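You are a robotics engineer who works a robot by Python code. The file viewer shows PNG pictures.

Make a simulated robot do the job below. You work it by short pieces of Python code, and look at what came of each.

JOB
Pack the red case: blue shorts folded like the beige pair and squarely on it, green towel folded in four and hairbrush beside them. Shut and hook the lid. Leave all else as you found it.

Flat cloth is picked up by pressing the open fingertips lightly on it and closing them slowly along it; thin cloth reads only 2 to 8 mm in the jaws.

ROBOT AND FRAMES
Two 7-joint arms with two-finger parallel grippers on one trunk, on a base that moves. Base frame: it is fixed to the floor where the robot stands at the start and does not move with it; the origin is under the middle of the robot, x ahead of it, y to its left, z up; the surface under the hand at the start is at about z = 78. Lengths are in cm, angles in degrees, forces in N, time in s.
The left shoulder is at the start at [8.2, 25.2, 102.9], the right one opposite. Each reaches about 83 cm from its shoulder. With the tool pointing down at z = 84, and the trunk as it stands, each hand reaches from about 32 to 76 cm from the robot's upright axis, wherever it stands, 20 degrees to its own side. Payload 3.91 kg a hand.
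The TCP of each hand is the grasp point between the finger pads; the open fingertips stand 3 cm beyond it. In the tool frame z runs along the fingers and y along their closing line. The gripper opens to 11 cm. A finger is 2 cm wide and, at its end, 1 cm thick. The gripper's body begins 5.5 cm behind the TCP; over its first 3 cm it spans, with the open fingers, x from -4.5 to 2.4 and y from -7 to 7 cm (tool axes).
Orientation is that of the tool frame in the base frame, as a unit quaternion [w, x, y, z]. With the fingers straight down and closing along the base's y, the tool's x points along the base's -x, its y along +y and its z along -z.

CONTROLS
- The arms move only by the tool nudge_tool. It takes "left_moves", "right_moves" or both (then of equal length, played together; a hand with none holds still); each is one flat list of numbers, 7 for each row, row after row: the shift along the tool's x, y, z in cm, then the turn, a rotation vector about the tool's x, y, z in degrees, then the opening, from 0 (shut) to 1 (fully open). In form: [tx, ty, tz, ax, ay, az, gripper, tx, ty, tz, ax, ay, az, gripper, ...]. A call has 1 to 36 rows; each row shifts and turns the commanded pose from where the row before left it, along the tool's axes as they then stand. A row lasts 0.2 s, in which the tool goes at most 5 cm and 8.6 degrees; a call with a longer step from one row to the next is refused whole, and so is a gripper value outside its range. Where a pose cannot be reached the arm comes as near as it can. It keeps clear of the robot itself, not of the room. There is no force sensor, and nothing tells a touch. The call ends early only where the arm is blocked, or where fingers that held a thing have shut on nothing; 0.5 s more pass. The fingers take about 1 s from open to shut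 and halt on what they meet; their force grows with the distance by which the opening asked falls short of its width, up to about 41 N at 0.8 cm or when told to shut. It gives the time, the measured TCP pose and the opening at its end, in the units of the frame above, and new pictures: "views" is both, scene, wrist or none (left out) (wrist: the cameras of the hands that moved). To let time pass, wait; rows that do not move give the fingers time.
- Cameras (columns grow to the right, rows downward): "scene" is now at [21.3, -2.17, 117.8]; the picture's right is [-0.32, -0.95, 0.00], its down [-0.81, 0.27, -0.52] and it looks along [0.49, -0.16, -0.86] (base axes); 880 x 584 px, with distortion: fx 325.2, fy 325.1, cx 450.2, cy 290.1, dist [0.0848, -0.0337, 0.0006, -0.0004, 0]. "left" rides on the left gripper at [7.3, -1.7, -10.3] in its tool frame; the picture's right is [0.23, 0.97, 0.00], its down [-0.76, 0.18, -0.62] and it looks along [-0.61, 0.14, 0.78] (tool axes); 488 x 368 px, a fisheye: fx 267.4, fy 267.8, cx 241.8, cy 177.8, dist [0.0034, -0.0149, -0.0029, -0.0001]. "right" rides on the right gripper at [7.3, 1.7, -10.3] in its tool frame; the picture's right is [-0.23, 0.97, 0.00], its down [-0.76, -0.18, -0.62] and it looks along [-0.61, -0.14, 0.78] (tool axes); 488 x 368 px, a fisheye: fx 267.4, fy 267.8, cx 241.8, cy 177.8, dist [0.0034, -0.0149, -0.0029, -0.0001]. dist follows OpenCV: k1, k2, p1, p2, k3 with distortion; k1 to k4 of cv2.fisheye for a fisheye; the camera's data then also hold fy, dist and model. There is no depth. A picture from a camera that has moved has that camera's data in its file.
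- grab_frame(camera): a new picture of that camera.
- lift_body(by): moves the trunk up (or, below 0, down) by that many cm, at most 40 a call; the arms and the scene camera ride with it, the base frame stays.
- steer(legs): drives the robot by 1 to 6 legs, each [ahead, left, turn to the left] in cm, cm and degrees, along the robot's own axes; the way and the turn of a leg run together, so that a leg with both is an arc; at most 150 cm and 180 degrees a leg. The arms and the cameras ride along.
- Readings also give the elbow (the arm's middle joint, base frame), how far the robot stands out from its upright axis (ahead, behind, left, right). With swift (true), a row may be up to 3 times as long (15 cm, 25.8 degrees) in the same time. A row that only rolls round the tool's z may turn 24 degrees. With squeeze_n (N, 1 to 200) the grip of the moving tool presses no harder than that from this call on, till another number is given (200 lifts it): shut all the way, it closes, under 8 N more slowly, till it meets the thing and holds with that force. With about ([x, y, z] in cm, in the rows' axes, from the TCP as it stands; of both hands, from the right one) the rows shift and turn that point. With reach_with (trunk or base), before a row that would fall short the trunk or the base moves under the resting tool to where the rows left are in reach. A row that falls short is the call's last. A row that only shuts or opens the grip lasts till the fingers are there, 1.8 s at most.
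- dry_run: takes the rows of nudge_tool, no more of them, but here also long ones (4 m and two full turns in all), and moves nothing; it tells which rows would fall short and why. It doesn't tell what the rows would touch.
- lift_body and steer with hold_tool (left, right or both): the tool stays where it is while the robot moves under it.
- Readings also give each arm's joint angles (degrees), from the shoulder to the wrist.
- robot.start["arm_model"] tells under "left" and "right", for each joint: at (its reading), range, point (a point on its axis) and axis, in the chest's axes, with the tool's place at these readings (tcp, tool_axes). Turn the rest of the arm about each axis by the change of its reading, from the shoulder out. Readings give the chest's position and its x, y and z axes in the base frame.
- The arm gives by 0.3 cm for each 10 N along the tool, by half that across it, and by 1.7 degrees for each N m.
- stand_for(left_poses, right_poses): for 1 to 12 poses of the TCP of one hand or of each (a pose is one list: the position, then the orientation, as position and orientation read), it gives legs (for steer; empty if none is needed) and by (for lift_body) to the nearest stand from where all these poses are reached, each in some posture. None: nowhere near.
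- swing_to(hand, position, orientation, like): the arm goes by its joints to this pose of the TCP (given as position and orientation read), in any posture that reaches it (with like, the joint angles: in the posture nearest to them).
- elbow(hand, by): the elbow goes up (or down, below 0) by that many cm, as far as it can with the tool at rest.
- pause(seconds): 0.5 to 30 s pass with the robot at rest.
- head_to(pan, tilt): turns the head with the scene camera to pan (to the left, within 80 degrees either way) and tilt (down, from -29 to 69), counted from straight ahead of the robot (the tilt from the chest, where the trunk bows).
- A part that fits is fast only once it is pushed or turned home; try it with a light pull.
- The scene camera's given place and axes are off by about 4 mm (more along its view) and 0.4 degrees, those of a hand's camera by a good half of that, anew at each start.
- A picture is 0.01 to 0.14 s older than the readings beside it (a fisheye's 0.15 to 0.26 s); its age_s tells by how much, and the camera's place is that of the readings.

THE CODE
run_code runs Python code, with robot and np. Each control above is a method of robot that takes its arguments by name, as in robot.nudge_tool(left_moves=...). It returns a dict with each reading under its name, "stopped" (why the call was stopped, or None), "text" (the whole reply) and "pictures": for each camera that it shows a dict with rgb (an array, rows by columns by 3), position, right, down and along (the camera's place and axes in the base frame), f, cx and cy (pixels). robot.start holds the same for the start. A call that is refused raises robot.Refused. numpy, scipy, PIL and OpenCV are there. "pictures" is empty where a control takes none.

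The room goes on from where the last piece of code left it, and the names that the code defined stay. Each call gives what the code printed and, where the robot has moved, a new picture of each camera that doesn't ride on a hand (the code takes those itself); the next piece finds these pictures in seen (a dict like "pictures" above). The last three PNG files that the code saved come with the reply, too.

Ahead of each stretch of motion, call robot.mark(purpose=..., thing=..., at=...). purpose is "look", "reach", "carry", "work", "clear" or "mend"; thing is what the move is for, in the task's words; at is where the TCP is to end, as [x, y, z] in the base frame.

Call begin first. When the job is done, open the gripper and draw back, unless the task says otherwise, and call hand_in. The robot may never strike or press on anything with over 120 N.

Request:
begin()

```text
The code runs in /workdir/runs/start0.
t: 0.0
left_position: [51.46, 8.48, 101.23]
left_orientation: [-0.002, -0.001, 1.0, 0.0]
left_finger_gap: 10.98
left_joint angles: [148.0, 23.1, -92.7, 90.0, 112.2, -96.7, 67.8]
left_elbow: [37.4, 35.5, 115.6]
right_position: [38.46, -28.23, 91.92]
right_orientation: [0.002, 0.005, 1.0, 0.0]
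right_finger_gap: 10.98
right_joint angles: [135.1, 67.5, -85.4, 132.5, 102.9, -97.8, 66.7]
right_elbow: [23.41, -54.8, 106.0]
trunk travel left (down, up): [-28.9, 22.5]
robot x, y, heading: [-0.28, 0.25, 0.0]
stands out: [56.0, 32.0, 42.0, 61.0]
chest position: [6.6, 0.0, 103.99]
chest axes: [[0.8274, 0.0, -0.5617], [0.0, 1.0, 0.0], [0.5617, 0.0, 0.8274]]
head pan, tilt: [-18.5, 58.9]
at 0 s; pictures: scene
```

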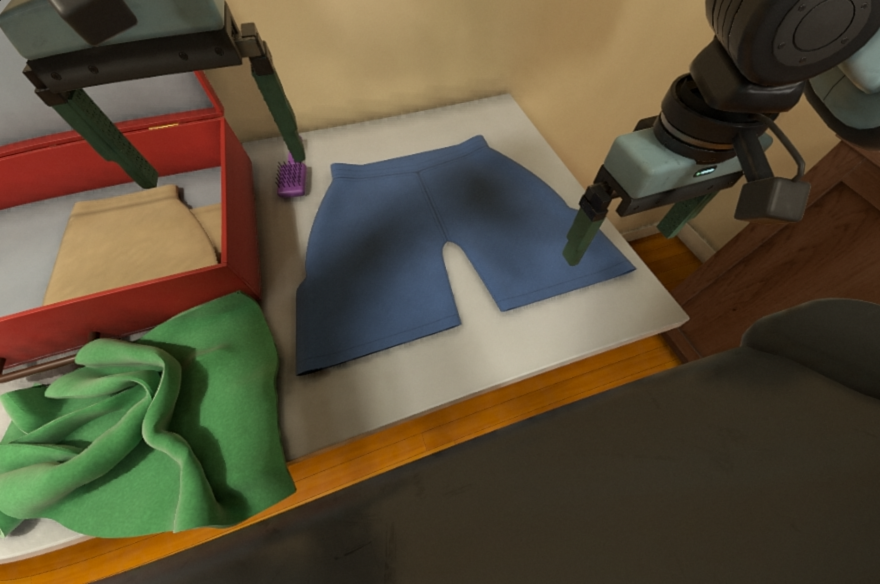

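```python
import numpy as np, cv2, json
from PIL import Image
s=robot.start
for k,v in s.items():
    if k=='pictures':
        for c,p in v.items():
            print(c,{kk:(vv if kk!='rgb' else vv.shape) for kk,vv in p.items()})
    else: print(k,v)
P={}
for c in ['scene','left','right']:
    r=robot.grab_frame(camera=c)
    p=r['pictures'][c]; P[c]=p
    print(c,{kk:(vv if kk!='rgb' else vv.shape) for kk,vv in p.items()})
    Image.fromarray(p['rgb']).resize((p['rgb'].shape[1]*2,p['rgb'].shape[0]*2),Image.LANCZOS).save(f'{c}0.png')
```

```text
stopped None
text t: 0.0
left_position: [51.46, 8.48, 101.23]
left_orientation: [-0.002, -0.001, 1.0, 0.0]
left_finger_gap: 10.98
left_joint angles: [148.0, 23.1, -92.7, 90.0, 112.2, -96.7, 67.8]
left_elbow: [37.4, 35.5, 115.6]
right_position: [38.46, -28.23, 91.92]
right_orientation: [0.002, 0.005, 1.0, 0.0]
right_finger_gap: 10.98
right_joint angles: [135.1, 67.5, -85.4, 132.5, 102.9, -97.8, 66.7]
right_elbow: [23.41, -54.8, 106.0]
trunk travel left (down, up): [-28.9, 22.5]
robot x, y, heading: [-0.28, 0.25, 0.0]
stands out: [56.0, 32.0, 42.0, 61.0]
chest position: [6.6, 0.0, 103.99]
chest axes: [[0.8274, 0.0, -0.5617], [0.0, 1.0, 0.0], [0.5617, 0.0, 0.8274]]
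head pan, tilt: [-18.5, 58.9]
t 0.0
left_position [51.46, 8.48, 101.23]
left_orientation [-0.002, -0.001, 1.0, 0.0]
left_finger_gap 10.98
left_joint angles [148.0, 23.1, -92.7, 90.0, 112.2, -96.7, 67.8]
left_elbow [37.4, 35.5, 115.6]
right_position [38.46, -28.23, 91.92]
right_orientation [0.002, 0.005, 1.0, 0.0]
right_finger_gap 10.98
right_joint angles [135.1, 67.5, -85.4, 132.5, 102.9, -97.8, 66.7]
right_elbow [23.41, -54.8, 106.0]
trunk travel left (down, up) [-28.9, 22.5]
robot x, y, heading [-0.28, 0.25, 0.0]
stands out [56.0, 32.0, 42.0, 61.0]
chest position [6.6, 0.0, 103.99]
chest axes [[0.8274, 0.0, -0.5617], [0.0, 1.0, 0.0], [0.5617, 0.0, 0.8274]]
head pan, tilt [-18.5, 58.9]
scene {'position': array([ 21.3 ,  -2.17, 117.8 ]), 'right': array([-0.3178, -0.9482,  0.    ]), 'down': array([-0.8119,  0.2721, -0.5164]), 'along': array([ 0.4897, -0.1641, -0.8563]), 'f': 325.2, 'cx': 450.2, 'cy': 290.1, 'fy': 325.1, 'dist': array([ 0.0848, -0.0337,  0.0006, -0.0004,  0.    ]), 'model': 'radial', 'age_s': 0.049, 'rgb': (584, 880, 3)}
right {'position': array([ 31.16, -26.52, 102.24]), 'right': array([0.2372, 0.9715, 0.0015]), 'down': array([ 0.7569, -0.1858,  0.6266]), 'along': array([ 0.6091, -0.1474, -0.7793]), 'f': 267.4, 'cx': 241.8, 'cy': 177.8, 'fy': 267.8, 'dist': array([ 0.0034, -0.0149, -0.0029, -0.0001]), 'model': 'fisheye', 'age_s': 0.185, 'rgb': (368, 488, 3)}
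left {'position': array([ 44.22,   6.86, 111.53]), 'right': array([-0.2295,  0.9733,  0.0011]), 'down': array([0.763 , 0.1792, 0.621 ]), 'along': array([ 0.6043,  0.1434, -0.7838]), 'f': 267.4, 'cx': 241.8, 'cy': 177.8, 'fy': 267.8, 'dist': array([ 0.0034, -0.0149, -0.0029, -0.0001]), 'model': 'fisheye', 'age_s': 0.216, 'rgb': (368, 488, 3)}
arm_model {'left': {'at': [147.97, 23.12, -92.68, 89.96, 112.16, -96.72, 67.76], 'range': [[-66.0, 170.0], [-23.0, 147.0], [-147.0, 147.0], [2.0, 144.0], [-164.0, 164.0], [-115.0, 115.0], [-172.0, 172.0]], 'point': [[2.0, 18.2, 0.0], [2.0, 25.2, 0.0], [6.87, 29.12, 7.78], [18.98, 35.51, 26.87], [22.88, 27.66, 32.24], [28.06, 8.48, 38.68], [31.13, 8.48, 34.11]], 'axis': [[0.0, -1.0, 0.0], [-0.8477, 0.0, 0.5304], [-0.4878, -0.3926, -0.7797], [0.8371, 0.0431, -0.5454], [-0.2481, 0.9184, -0.3082], [-0.7673, -0.3805, -0.5162], [-0.5583, 0.0002, 0.8297]], 'slides': [False, False, False, False, False, False, False], 'tcp': [38.67, 8.47, 22.91], 'tool_axes': [[-0.8297, -0.0023, -0.5583], [-0.0018, 1.0, -0.0014], [0.5583, -0.0002, -0.8297]]}, 'right': {'at': [135.07, 67.49, -85.44, 132.54, 102.87, -97.79, 66.68], 'range': [[-66.0, 170.0], [-23.0, 147.0], [-147.0, 147.0], [2.0, 144.0], [-164.0, 164.0], [-115.0, 115.0], [-172.0, 172.0]], 'point': [[2.0, -18.2, 0.0], [2.0, -25.2, 0.0], [4.7, -34.42, 2.71], [12.78, -54.8, 11.15], [17.09, -47.16, 16.51], [22.42, -28.24, 23.58], [25.52, -28.24, 19.04]], 'axis': [[0.0, -1.0, 0.0], [0.7079, 0.0, -0.7063], [0.2704, -0.9238, 0.2711], [-0.7575, -0.0304, 0.6521], [0.2549, 0.9058, 0.3384], [0.7546, -0.4052, 0.5161], [0.5644, -0.0002, -0.8255]], 'slides': [False, False, False, False, False, False, False], 'tcp': [33.14, -28.24, 7.89], 'tool_axes': [[-0.8254, 0.0101, -0.5644], [0.0085, 0.9999, 0.0056], [0.5644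, -0.0002, -0.8255]]}}
scene {'position': array([ 21.3 ,  -2.17, 117.8 ]), 'right': array([-0.3178, -0.9482,  0.    ]), 'down': array([-0.8119,  0.2721, -0.5164]), 'along': array([ 0.4897, -0.1641, -0.8563]), 'f': 325.2, 'cx': 450.2, 'cy': 290.1, 'fy': 325.1, 'dist': array([ 0.0848, -0.0337,  0.0006, -0.0004,  0.    ]), 'model': 'radial', 'age_s': 0.049, 'rgb': (584, 880, 3)}
left {'position': array([ 44.22,   6.86, 111.53]), 'right': array([-0.2295,  0.9733,  0.0011]), 'down': array([0.763 , 0.1792, 0.621 ]), 'along': array([ 0.6043,  0.1434, -0.7838]), 'f': 267.4, 'cx': 241.8, 'cy': 177.8, 'fy': 267.8, 'dist': array([ 0.0034, -0.0149, -0.0029, -0.0001]), 'model': 'fisheye', 'age_s': 0.216, 'rgb': (368, 488, 3)}
right {'position': array([ 31.16, -26.52, 102.24]), 'right': array([0.2372, 0.9715, 0.0015]), 'down': array([ 0.7569, -0.1858,  0.6266]), 'along': array([ 0.6091, -0.1474, -0.7793]), 'f': 267.4, 'cx': 241.8, 'cy': 177.8, 'fy': 267.8, 'dist': array([ 0.0034, -0.0149, -0.0029, -0.0001]), 'model': 'fisheye', 'age_s': 0.185, 'rgb': (368, 488, 3)}
at 0 s; pictures: scene0.png, left0.png, right0.png
```

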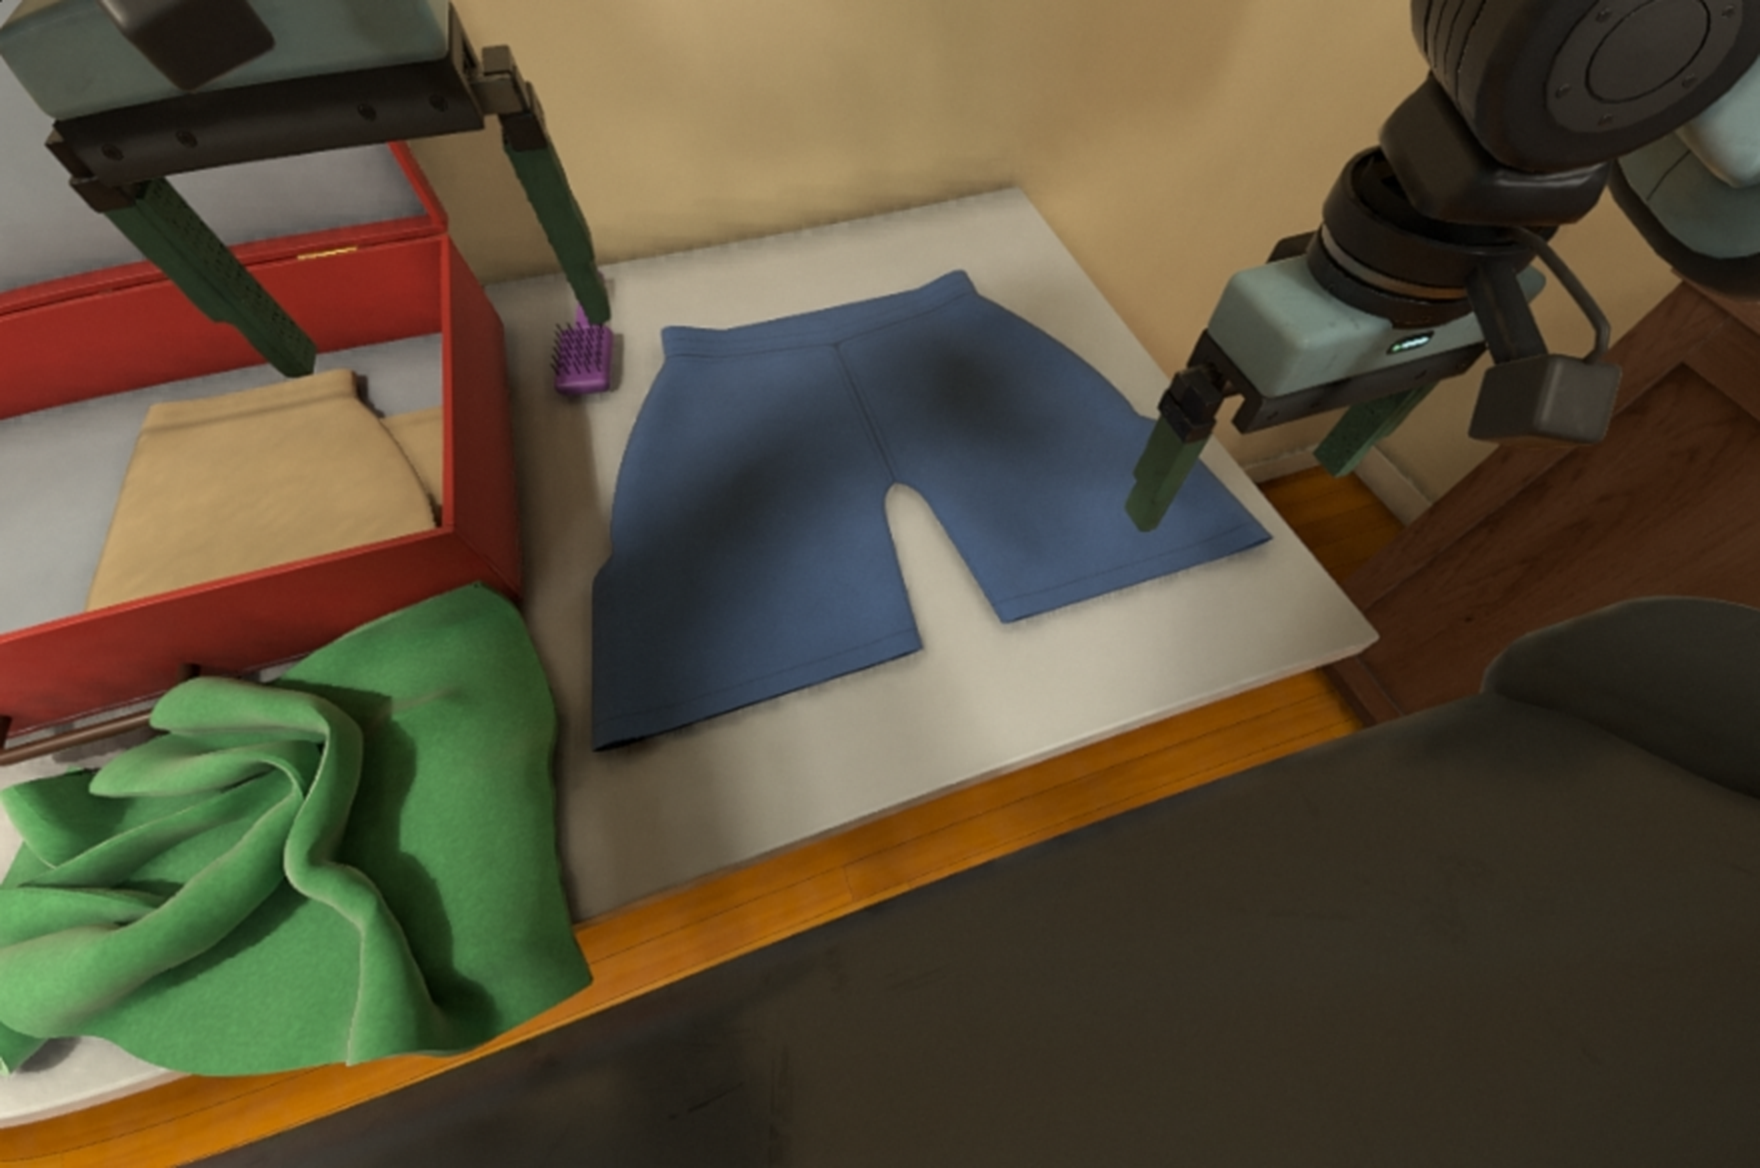

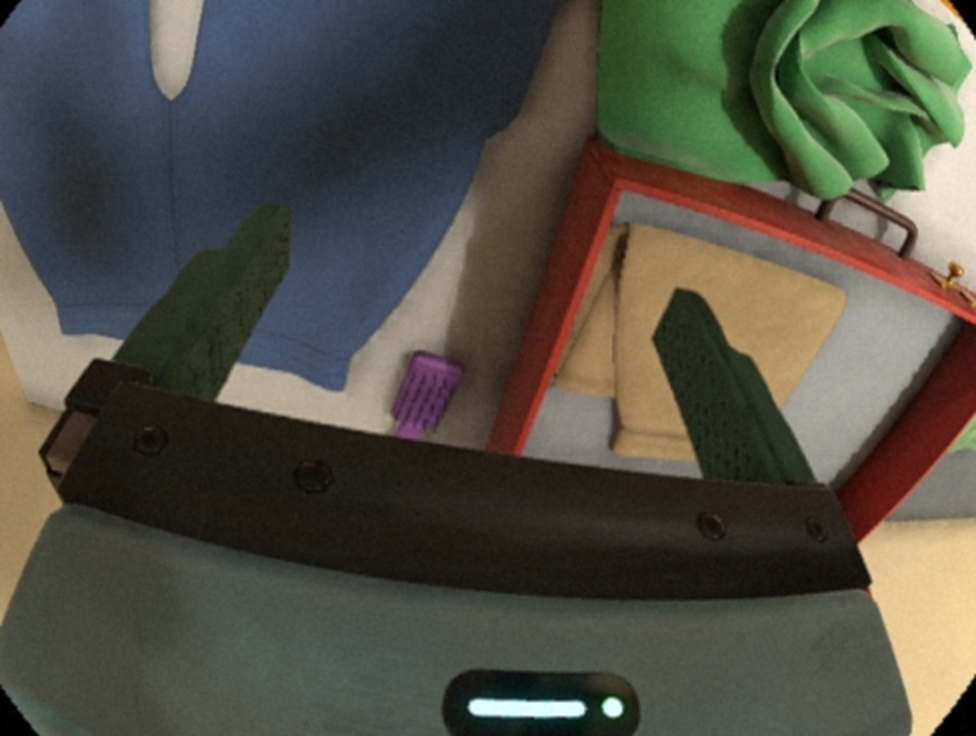

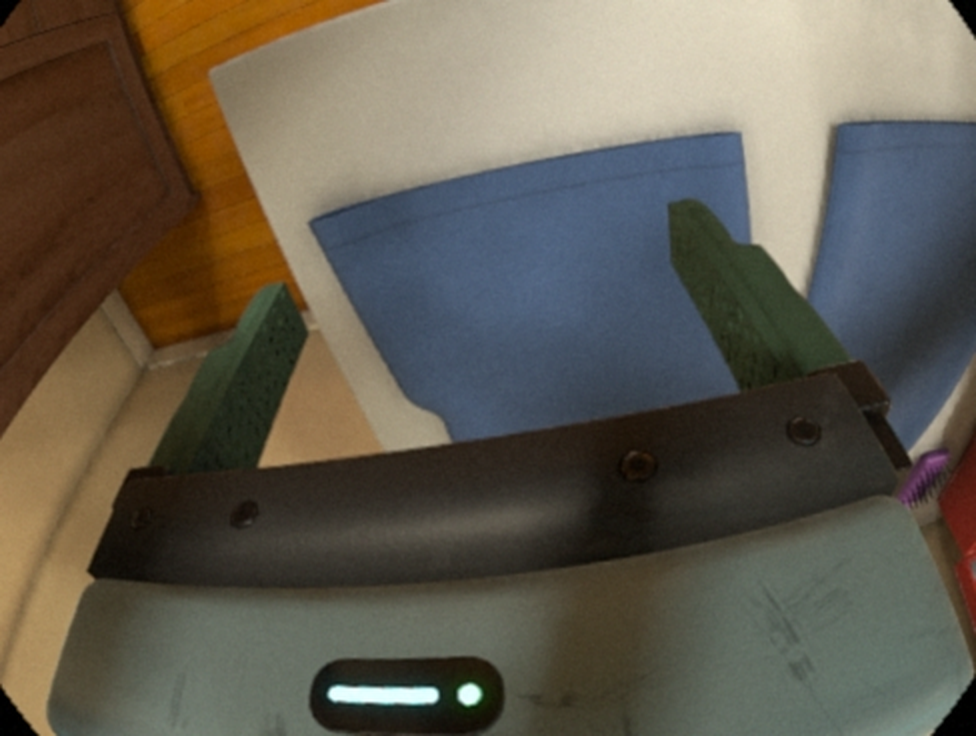

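```python
from scipy.spatial.transform import Rotation as Rot
def ray(p,u,v):
    K=np.array([[p['f'],0,p['cx']],[0,p['fy'],p['cy']],[0,0,1.]])
    pt=np.array([[[u,v]]],float)
    if p['model']=='fisheye':
        n=cv2.fisheye.undistortPoints(pt,K,np.array(p['dist'],float))[0,0]
    else:
        n=cv2.undistortPointsIter(pt,K,np.array(p['dist'],float),None,None,(3,100,1e-9))[0,0]
    d=n[0]*p['right']+n[1]*p['down']+p['along']
    return d/np.linalg.norm(d)
def onz(p,u,v,z):
    d=ray(p,u,v); o=np.array(p['position']); return o+d*(z-o[2])/d[2]
def proj(p,X):
    X=np.atleast_2d(np.array(X,float))-p['position']
    c=np.stack([X@p['right'],X@p['down'],X@p['along']],1)
    if p['model']=='fisheye':
        r=np.hypot(c[:,0],c[:,1])+1e-12; th=np.arctan2(r,c[:,2]); k=p['dist']
        td=th*(1+k[0]*th**2+k[1]*th**4+k[2]*th**6+k[3]*th**8)
        return np.stack([p['f']*td*c[:,0]/r+p['cx'],p['fy']*td*c[:,1]/r+p['cy']],1)
    x=c[:,0]/c[:,2];y=c[:,1]/c[:,2];k1,k2,p1,p2,k3=p['dist'];r2=x*x+y*y
    g=1+k1*r2+k2*r2*r2+k3*r2**3
    xd=x*g+2*p1*x*y+p2*(r2+2*x*x);yd=y*g+p1*(r2+2*y*y)+2*p2*x*y
    out=np.stack([p['f']*xd+p['cx'],p['fy']*yd+p['cy']],1)
    out[(c[:,2]<=0)|(r2>3.2)]=-1e4
    return out
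def tri(*obs):
    A=np.zeros((3,3));b=np.zeros(3)
    L=[]
    for p,u,v in obs:
        d=ray(p,u,v);M=np.eye(3)-np.outer(d,d);A+=M;b+=M@p['position'];L.append((M,np.array(p['position'])))
    X=np.linalg.solve(A,b)
    return X.round(2),[round(float(np.linalg.norm(M@(X-o))),2) for M,o in L]
def ortho(p,z,xr,yr,s=10,name=None,grid=5):
    # picture: up=+x, left=+y
    xs=np.arange(xr[1],xr[0],-1/s);ys=np.arange(yr[1],yr[0],-1/s)
    Y,X=np.meshgrid(ys,xs)
    uv=proj(p,np.stack([X.ravel(),Y.ravel(),np.full(X.size,z)],1)).astype(np.float32)
    im=cv2.remap(p['rgb'],uv[:,0].reshape(X.shape),uv[:,1].reshape(X.shape),cv2.INTER_CUBIC)
    im=np.ascontiguousarray(im)
    if grid:
        ov=im.copy()
        for x in np.arange(np.ceil(xr[0]/grid)*grid,xr[1],grid):
            r=int(round((xr[1]-x)*s));cv2.line(ov,(0,r),(im.shape[1],r),(255,255,255),1)
        for y in np.arange(np.ceil(yr[0]/grid)*grid,yr[1],grid):
            c=int(round((yr[1]-y)*s));cv2.line(ov,(c,0),(c,im.shape[0]),(255,255,255),1)
        im=cv2.addWeighted(im,.75,ov,.25,0)
        for x in np.arange(np.ceil(xr[0]/grid)*grid,xr[1],grid):
            r=int(round((xr[1]-x)*s));cv2.putText(im,f'{x:g}',(2,r-2),0,.45,(255,255,0),1)
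        for y in np.arange(np.ceil(yr[0]/grid)*grid,yr[1],grid):
            c=int(round((yr[1]-y)*s));cv2.putText(im,f'{y:g}',(c+2,12),0,.45,(255,255,0),1)
    if name: Image.fromarray(im).save(name)
    return im
def crop(p,u0,v0,u1,v1,k=4,name='crop.png',gain=1.0,tick=20):
    im=p['rgb'][v0:v1,u0:u1]
    im=cv2.resize(im,None,fx=k,fy=k,interpolation=cv2.INTER_CUBIC)
    if gain!=1: im=(255*(im/255.)**(1/gain)).astype(np.uint8)
    im=np.ascontiguousarray(im)
    if tick:
        for u in range(int(np.ceil(u0/tick)*tick),u1,tick):
            c=int((u-u0+.5)*k);cv2.line(im,(c,0),(c,8),(255,255,0),1);cv2.putText(im,str(u),(c+2,20),0,.4,(255,255,0),1)
        for v in range(int(np.ceil(v0/tick)*tick),v1,tick):
            c=int((v-v0+.5)*k);cv2.line(im,(0,c),(8,c),(255,255,0),1);cv2.putText(im,str(v),(10,c+4),0,.4,(255,255,0),1)
    if name: Image.fromarray(im).save(name)
    return im
def big(p,name,k=2):
    Image.fromarray(p['rgb']).resize((int(p['rgb'].shape[1]*k),int(p['rgb'].shape[0]*k)),Image.LANCZOS).save(name)
robot.mark(purpose='look',thing='red case')
r=robot.head_to(pan=35,tilt=45)
print(r['text'])
P['sceneL']=r['pictures']['scene']
big(P['sceneL'],'a.png')
```

```text
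t: 1.6
left_position: [51.46, 8.48, 101.23]
left_orientation: [-0.002, -0.001, 1.0, 0.0]
left_finger_gap: 10.98
left_joint angles: [148.0, 23.1, -92.7, 90.0, 112.2, -96.7, 67.8]
left_elbow: [37.4, 35.5, 115.6]
right_position: [38.46, -28.23, 91.93]
right_orientation: [0.002, 0.005, 1.0, 0.0]
right_finger_gap: 10.98
right_joint angles: [135.1, 67.5, -85.4, 132.5, 102.9, -97.8, 66.7]
right_elbow: [23.41, -54.8, 106.0]
trunk travel left (down, up): [-28.9, 22.5]
robot x, y, heading: [-0.28, 0.25, 0.0]
stands out: [56.0, 32.0, 42.0, 61.0]
chest position: [6.6, 0.0, 103.99]
chest axes: [[0.8274, 0.0, -0.5617], [0.0, 1.0, 0.0], [0.5617, 0.0, 0.8274]]
head pan, tilt: [35.0, 45.0]
at 2 s; pictures: scene, a.png
```

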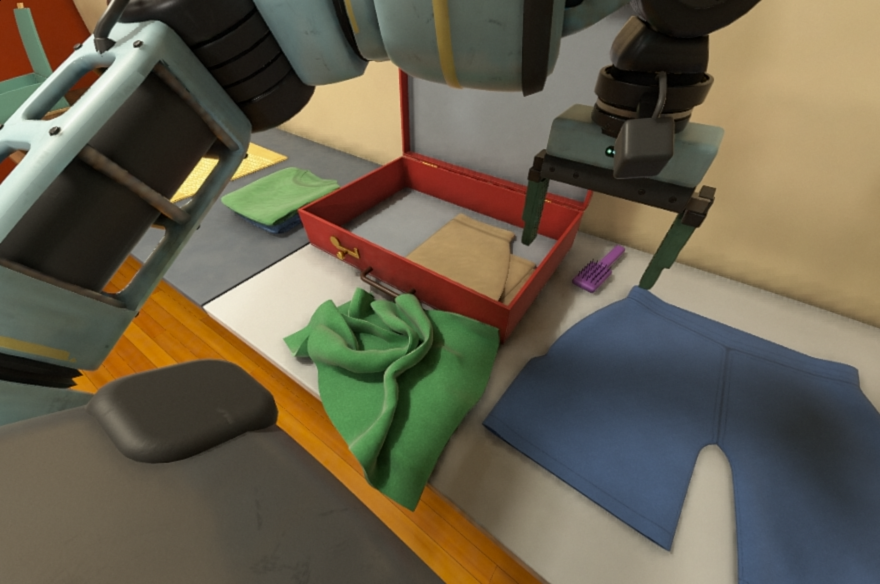

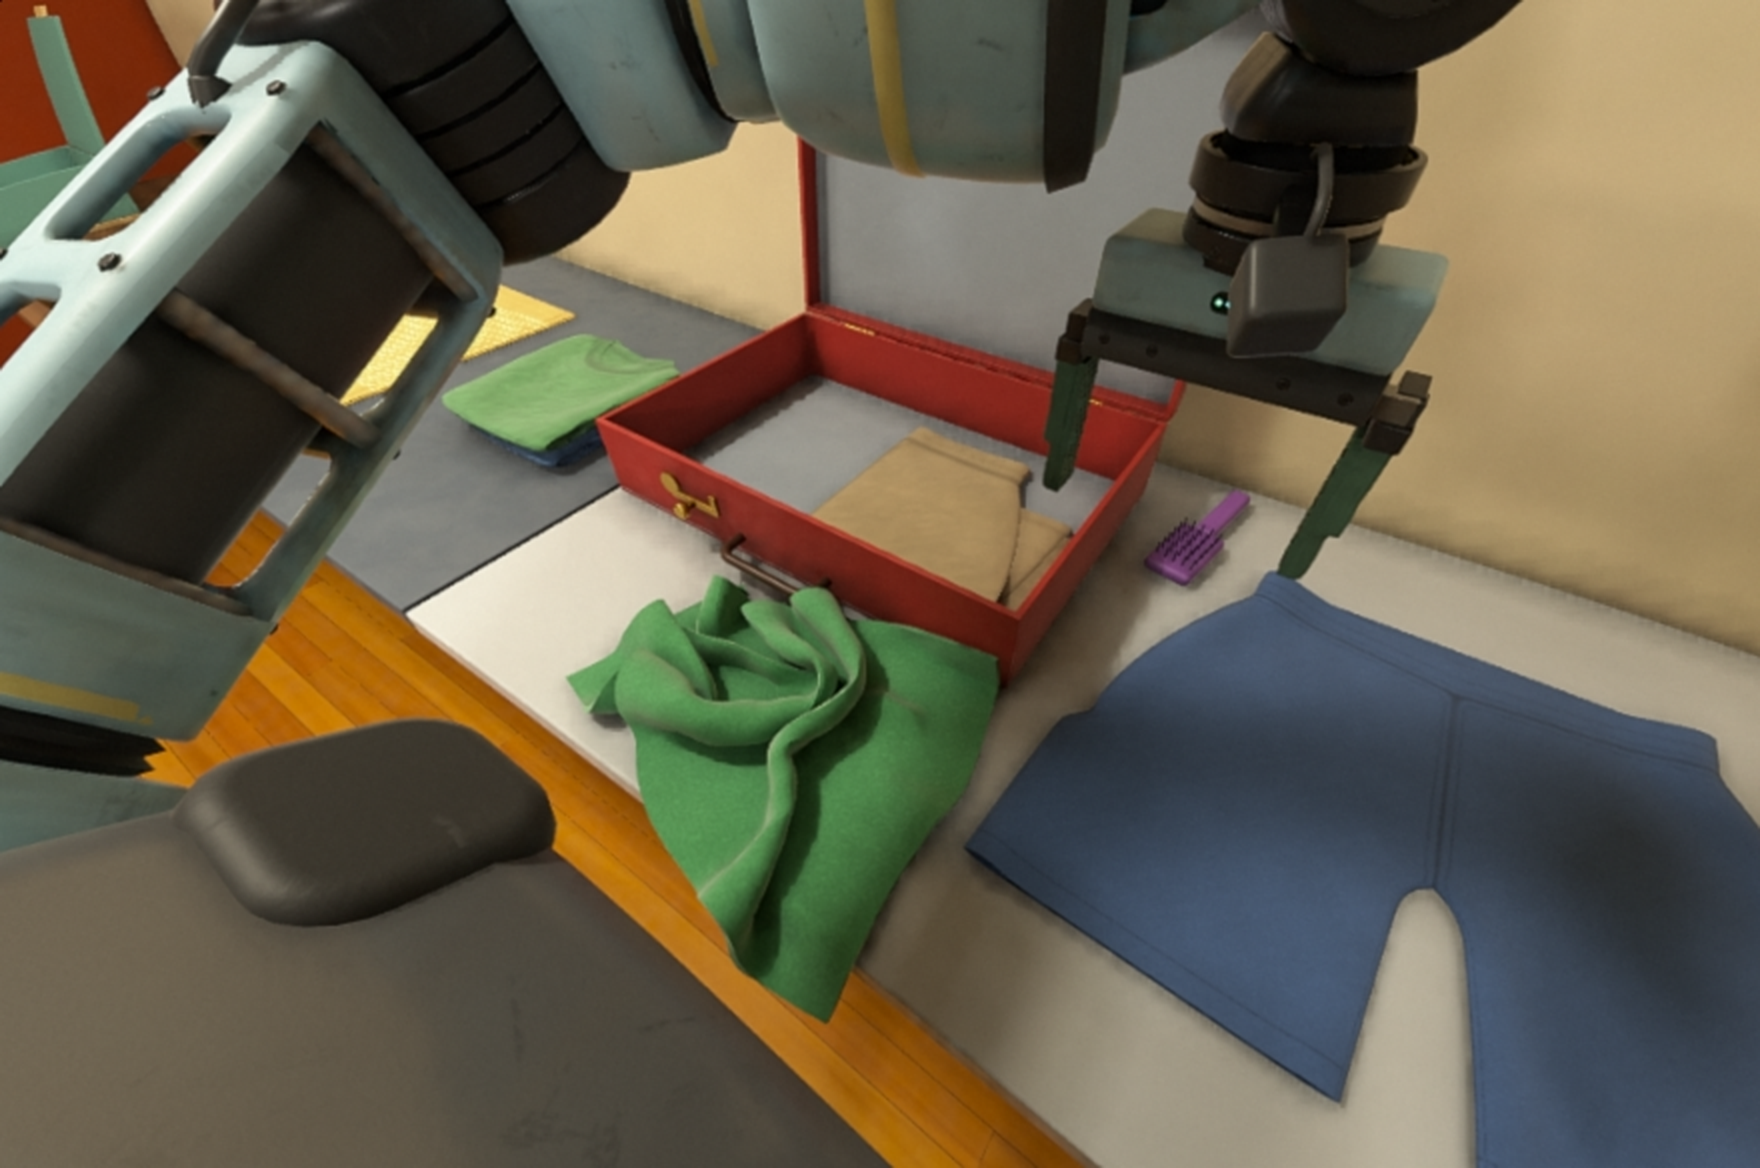

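```python
a=ortho(P['scene'],78,(15,85),(-50,45),10,'o1.png')
b=ortho(P['sceneL'],78,(15,95),(-15,80),10,'o2.png')
crop(P['sceneL'],280,130,620,360,4,'c.png',tick=20)
```

```text
at 2 s; pictures: o1.png, o2.png, c.png
```

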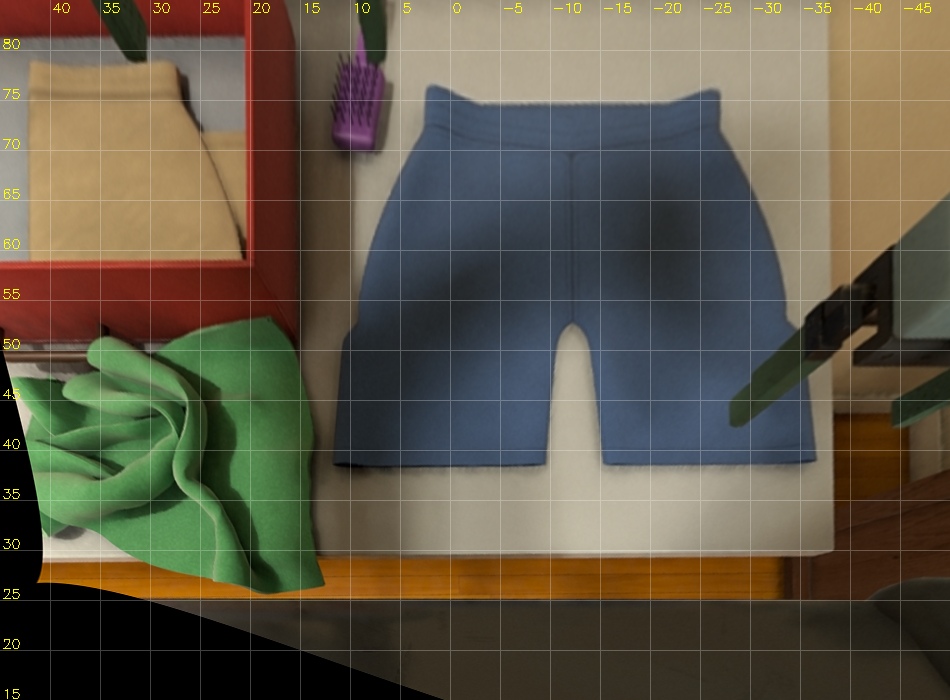

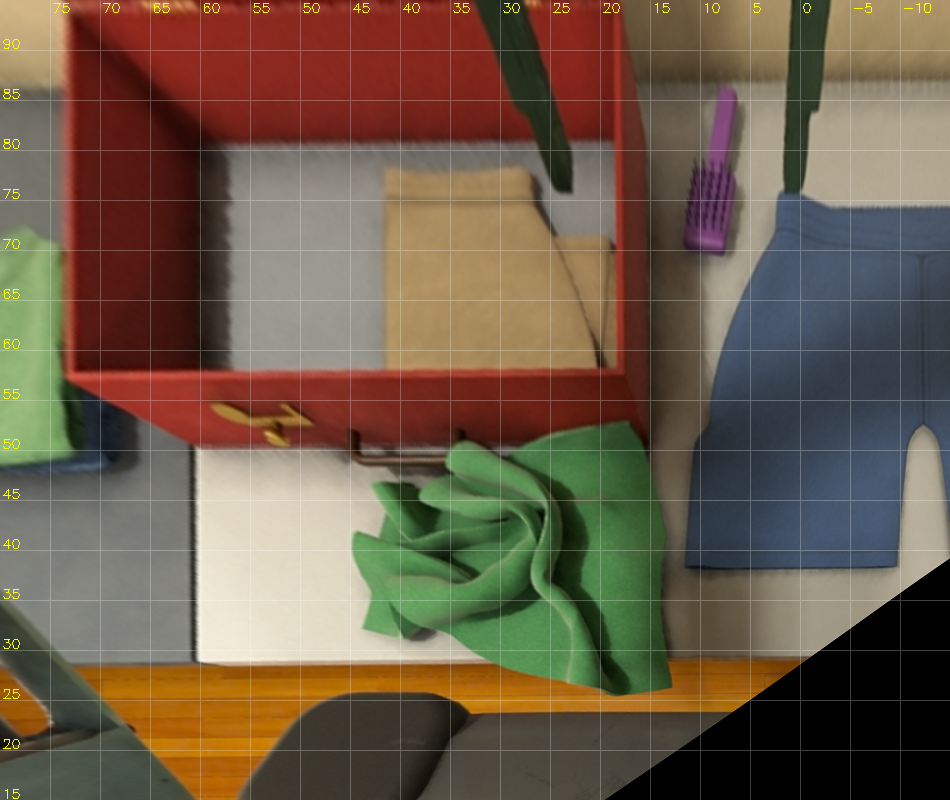

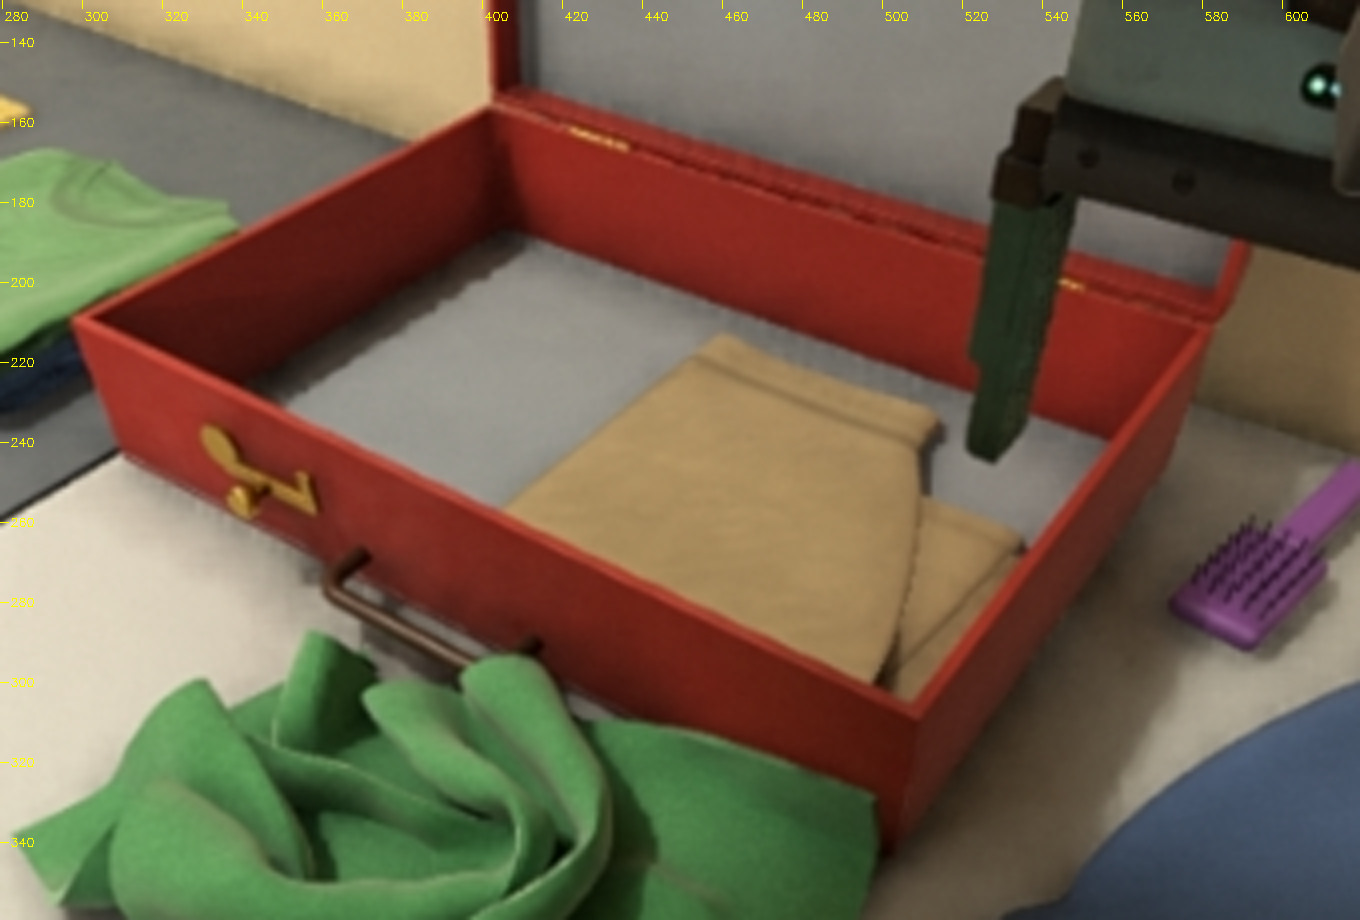

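```python
crop(P['left'],230,50,488,280,5,'c1.png',tick=20,gain=1.3)
crop(P['scene'],0,80,330,400,4,'c2.png',tick=20,gain=1.3)
S=P['scene'];SL=P['sceneL'];Lc=P['left'];Rc=P['right']
print('table corner',tri((S,689,318),(Rc,104.5,35)))
print('R hem outer',tri((S,635,269),(Rc,155,111)))
print('R hem inner',tri((S,502,311),(Rc,370,66)))
print('L hem inner',tri((S,461,324),(Rc,418,62.5),(SL,671,550)))
print('crotch',tri((S,448,241.5),(Lc,85.5,49.5),(SL,712,444)))
print('waist L',tri((S,332,163),(Lc,171,194.5),(SL,635,286)))
print('waist R',tri((S,482,134.5),(Lc,32,166),(SL,857,367)))
print('case FR rim',tri((S,223,265),(Lc,308,91),(SL,508,308)))
```

```text
table corner (array([ 30.4 , -40.77,  75.44]), [0.24, 0.24])
R hem outer (array([ 40.44, -39.02,  74.96]), [0.16, 0.16])
R hem inner (array([ 39.24, -15.61,  77.61]), [0.41, 0.41])
L hem inner (array([39.05, -9.72, 77.69]), [0.36, 0.62, 0.35])
crotch (array([ 53.24, -12.6 ,  77.25]), [0.11, 0.56, 0.45])
waist L (array([76.58,  1.96, 77.67]), [0.26, 0.14, 0.38])
waist R (array([ 76.12, -27.21,  78.07]), [0.21, 0.36, 0.15])
case FR rim (array([51.57, 15.76, 85.35]), [0.18, 0.08, 0.16])
at 2 s; pictures: c1.png, c2.png
```

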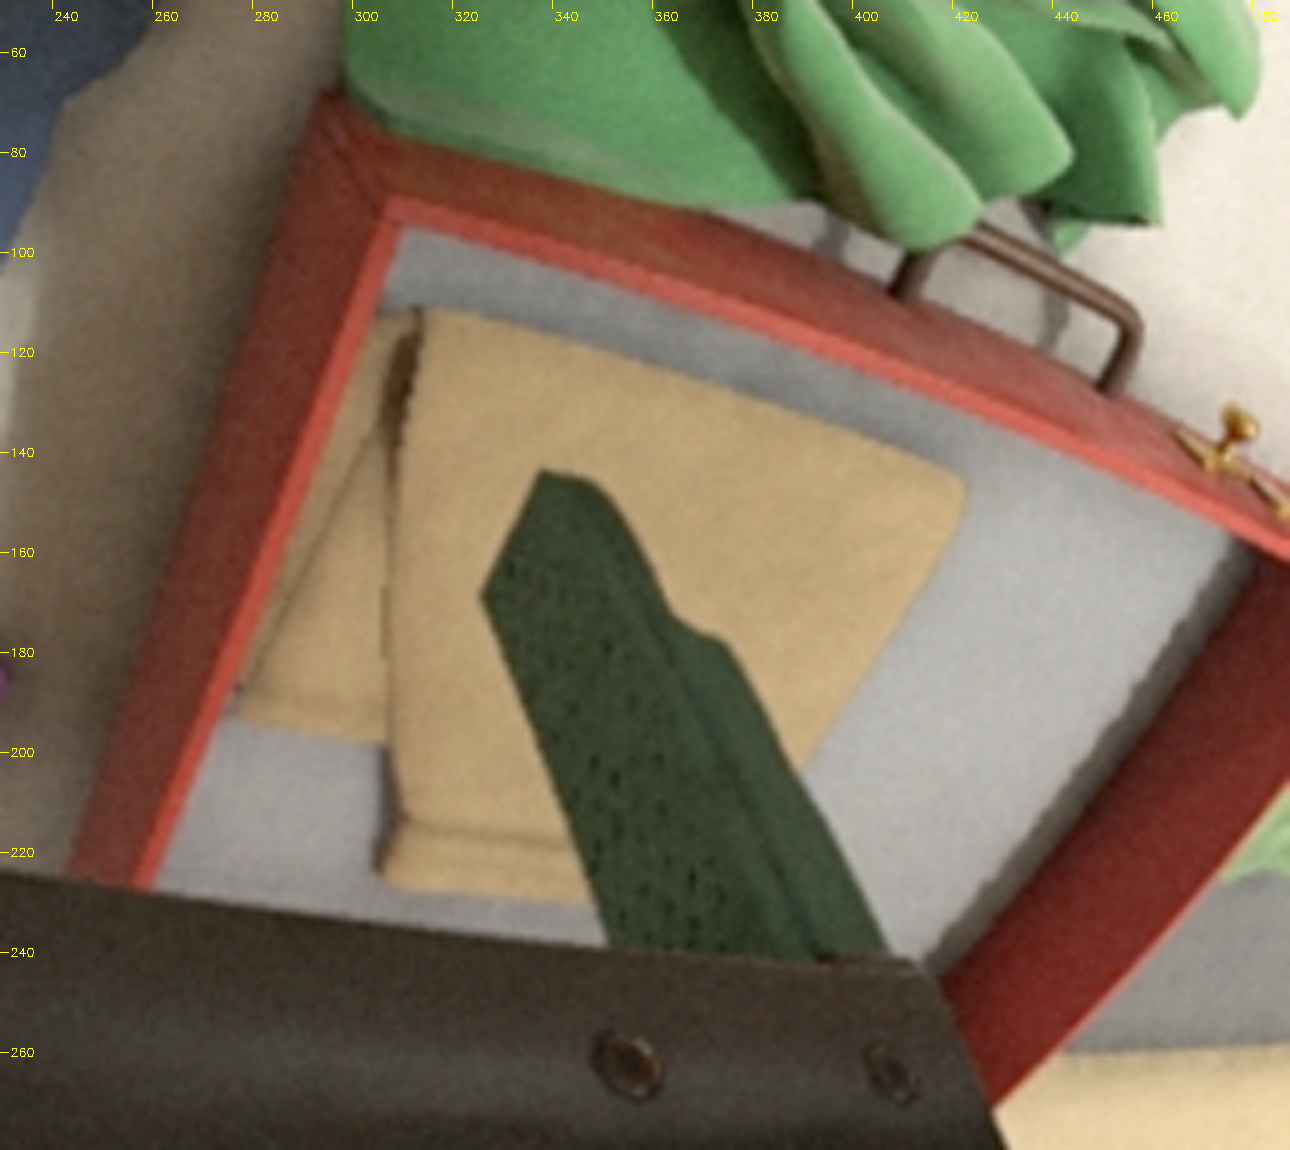

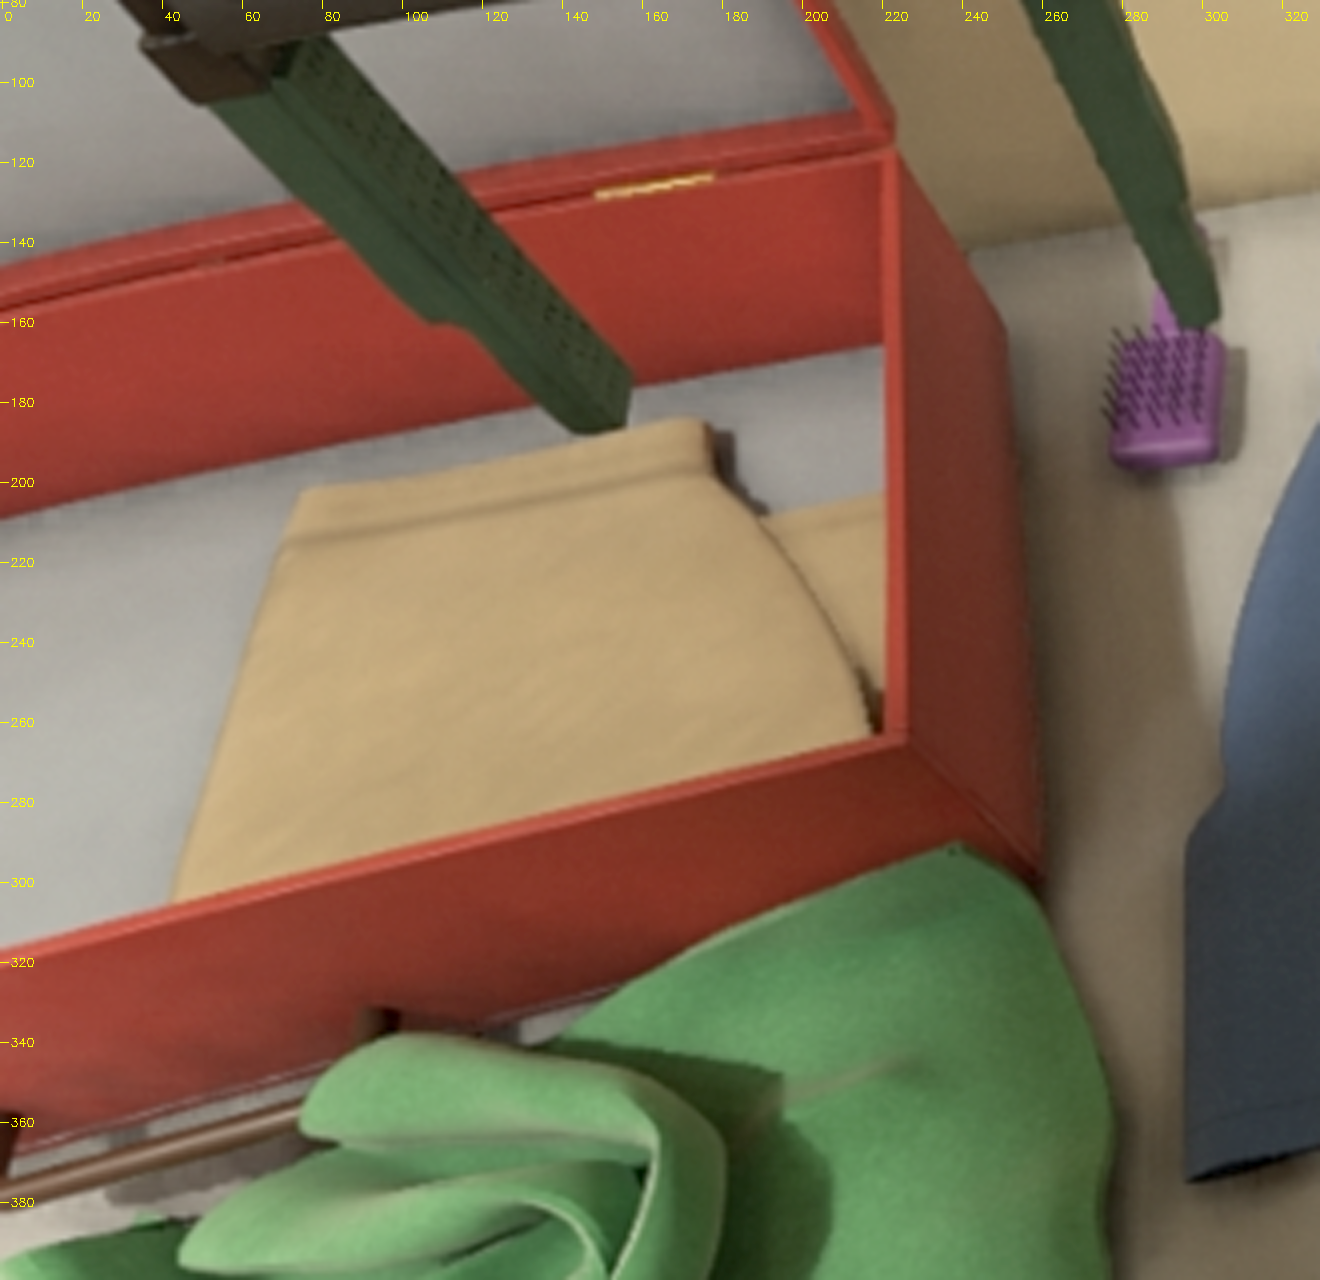

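```python
print('beige waist R',tri((S,175,184),(Lc,306,226),(SL,513,232)))
print('beige waist L',tri((S,74,202),(SL,459,213)), onz(S,74,202,80.5))
print('beige hem at waist',tri((S,190,208),(Lc,307,198),(SL,510,253)))
print('beige hem outer',tri((Lc,277,193),(SL,535,264)))
print('beige fold L',onz(Lc,422.5,146,80),'fold R',onz(Lc,314,111,80))
for nm,(u,v) in dict(FL=(298,209),FR=(508,308),BL=(402,156),BR=(581,211)).items(): print(nm,onz(SL,u,v,85.5).round(1))
for nm,(u,v) in dict(FLb=(310,243),FRb=(502,342),BLin=(408,187)).items(): print(nm,onz(SL,u,v,77.6).round(1))
print('knob',tri((Lc,476.5,134),(SL,339,255.5)),'tip',tri((Lc,464.5,135),(SL,358,257)))
print('handle',tri((Lc,455,113),(SL,361,276)),tri((Lc,450,127),(SL,369,268)))
print('brush',tri((S,290,194),(Lc,219,178),(SL,582,287)))
crop(S,280,230,540,390,5,'c1.png',gain=1.6)
crop(S,310,110,510,260,6,'c2.png',gain=1.6)
crop(SL,300,210,400,290,12,'c3.png',gain=1.2,tick=10)
```

```text
beige waist R (array([79.33, 28.01, 77.43]), [0.12, 0.13, 0.13])
beige waist L (array([76.18, 40.25, 79.63]), [0.25, 0.25]) [75.34243833 39.40761969 80.5       ]
beige hem at waist (array([71.66, 24.86, 78.09]), [0.14, 0.16, 0.25])
beige hem outer (array([73.06, 19.87, 76.48]), [0.22, 0.22])
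beige fold L [55.44878418 39.61884271 80.        ] fold R [55.55696633 19.25678559 80.        ]
FL [50.9 61.  85.5]
FR [51.3 15.6 85.5]
BL [81.1 60.9 85.5]
BR [81.6 16.  85.5]
FLb [50.6 60.9 77.6]
FRb [51.2 15.5 77.6]
BLin [81.2 60.  77.6]
knob (array([48.77, 48.92, 81.45]), [0.29, 0.29]) tip (array([49.93, 45.03, 82.09]), [0.24, 0.24])
handle (array([47.84, 42.6 , 80.07]), [0.08, 0.08]) (array([50.39, 43.26, 79.9 ]), [0.15, 0.15])
brush (array([71.06,  9.67, 77.52]), [0.32, 0.29, 0.35])
at 2 s; pictures: c1.png, c2.png, c3.png
```

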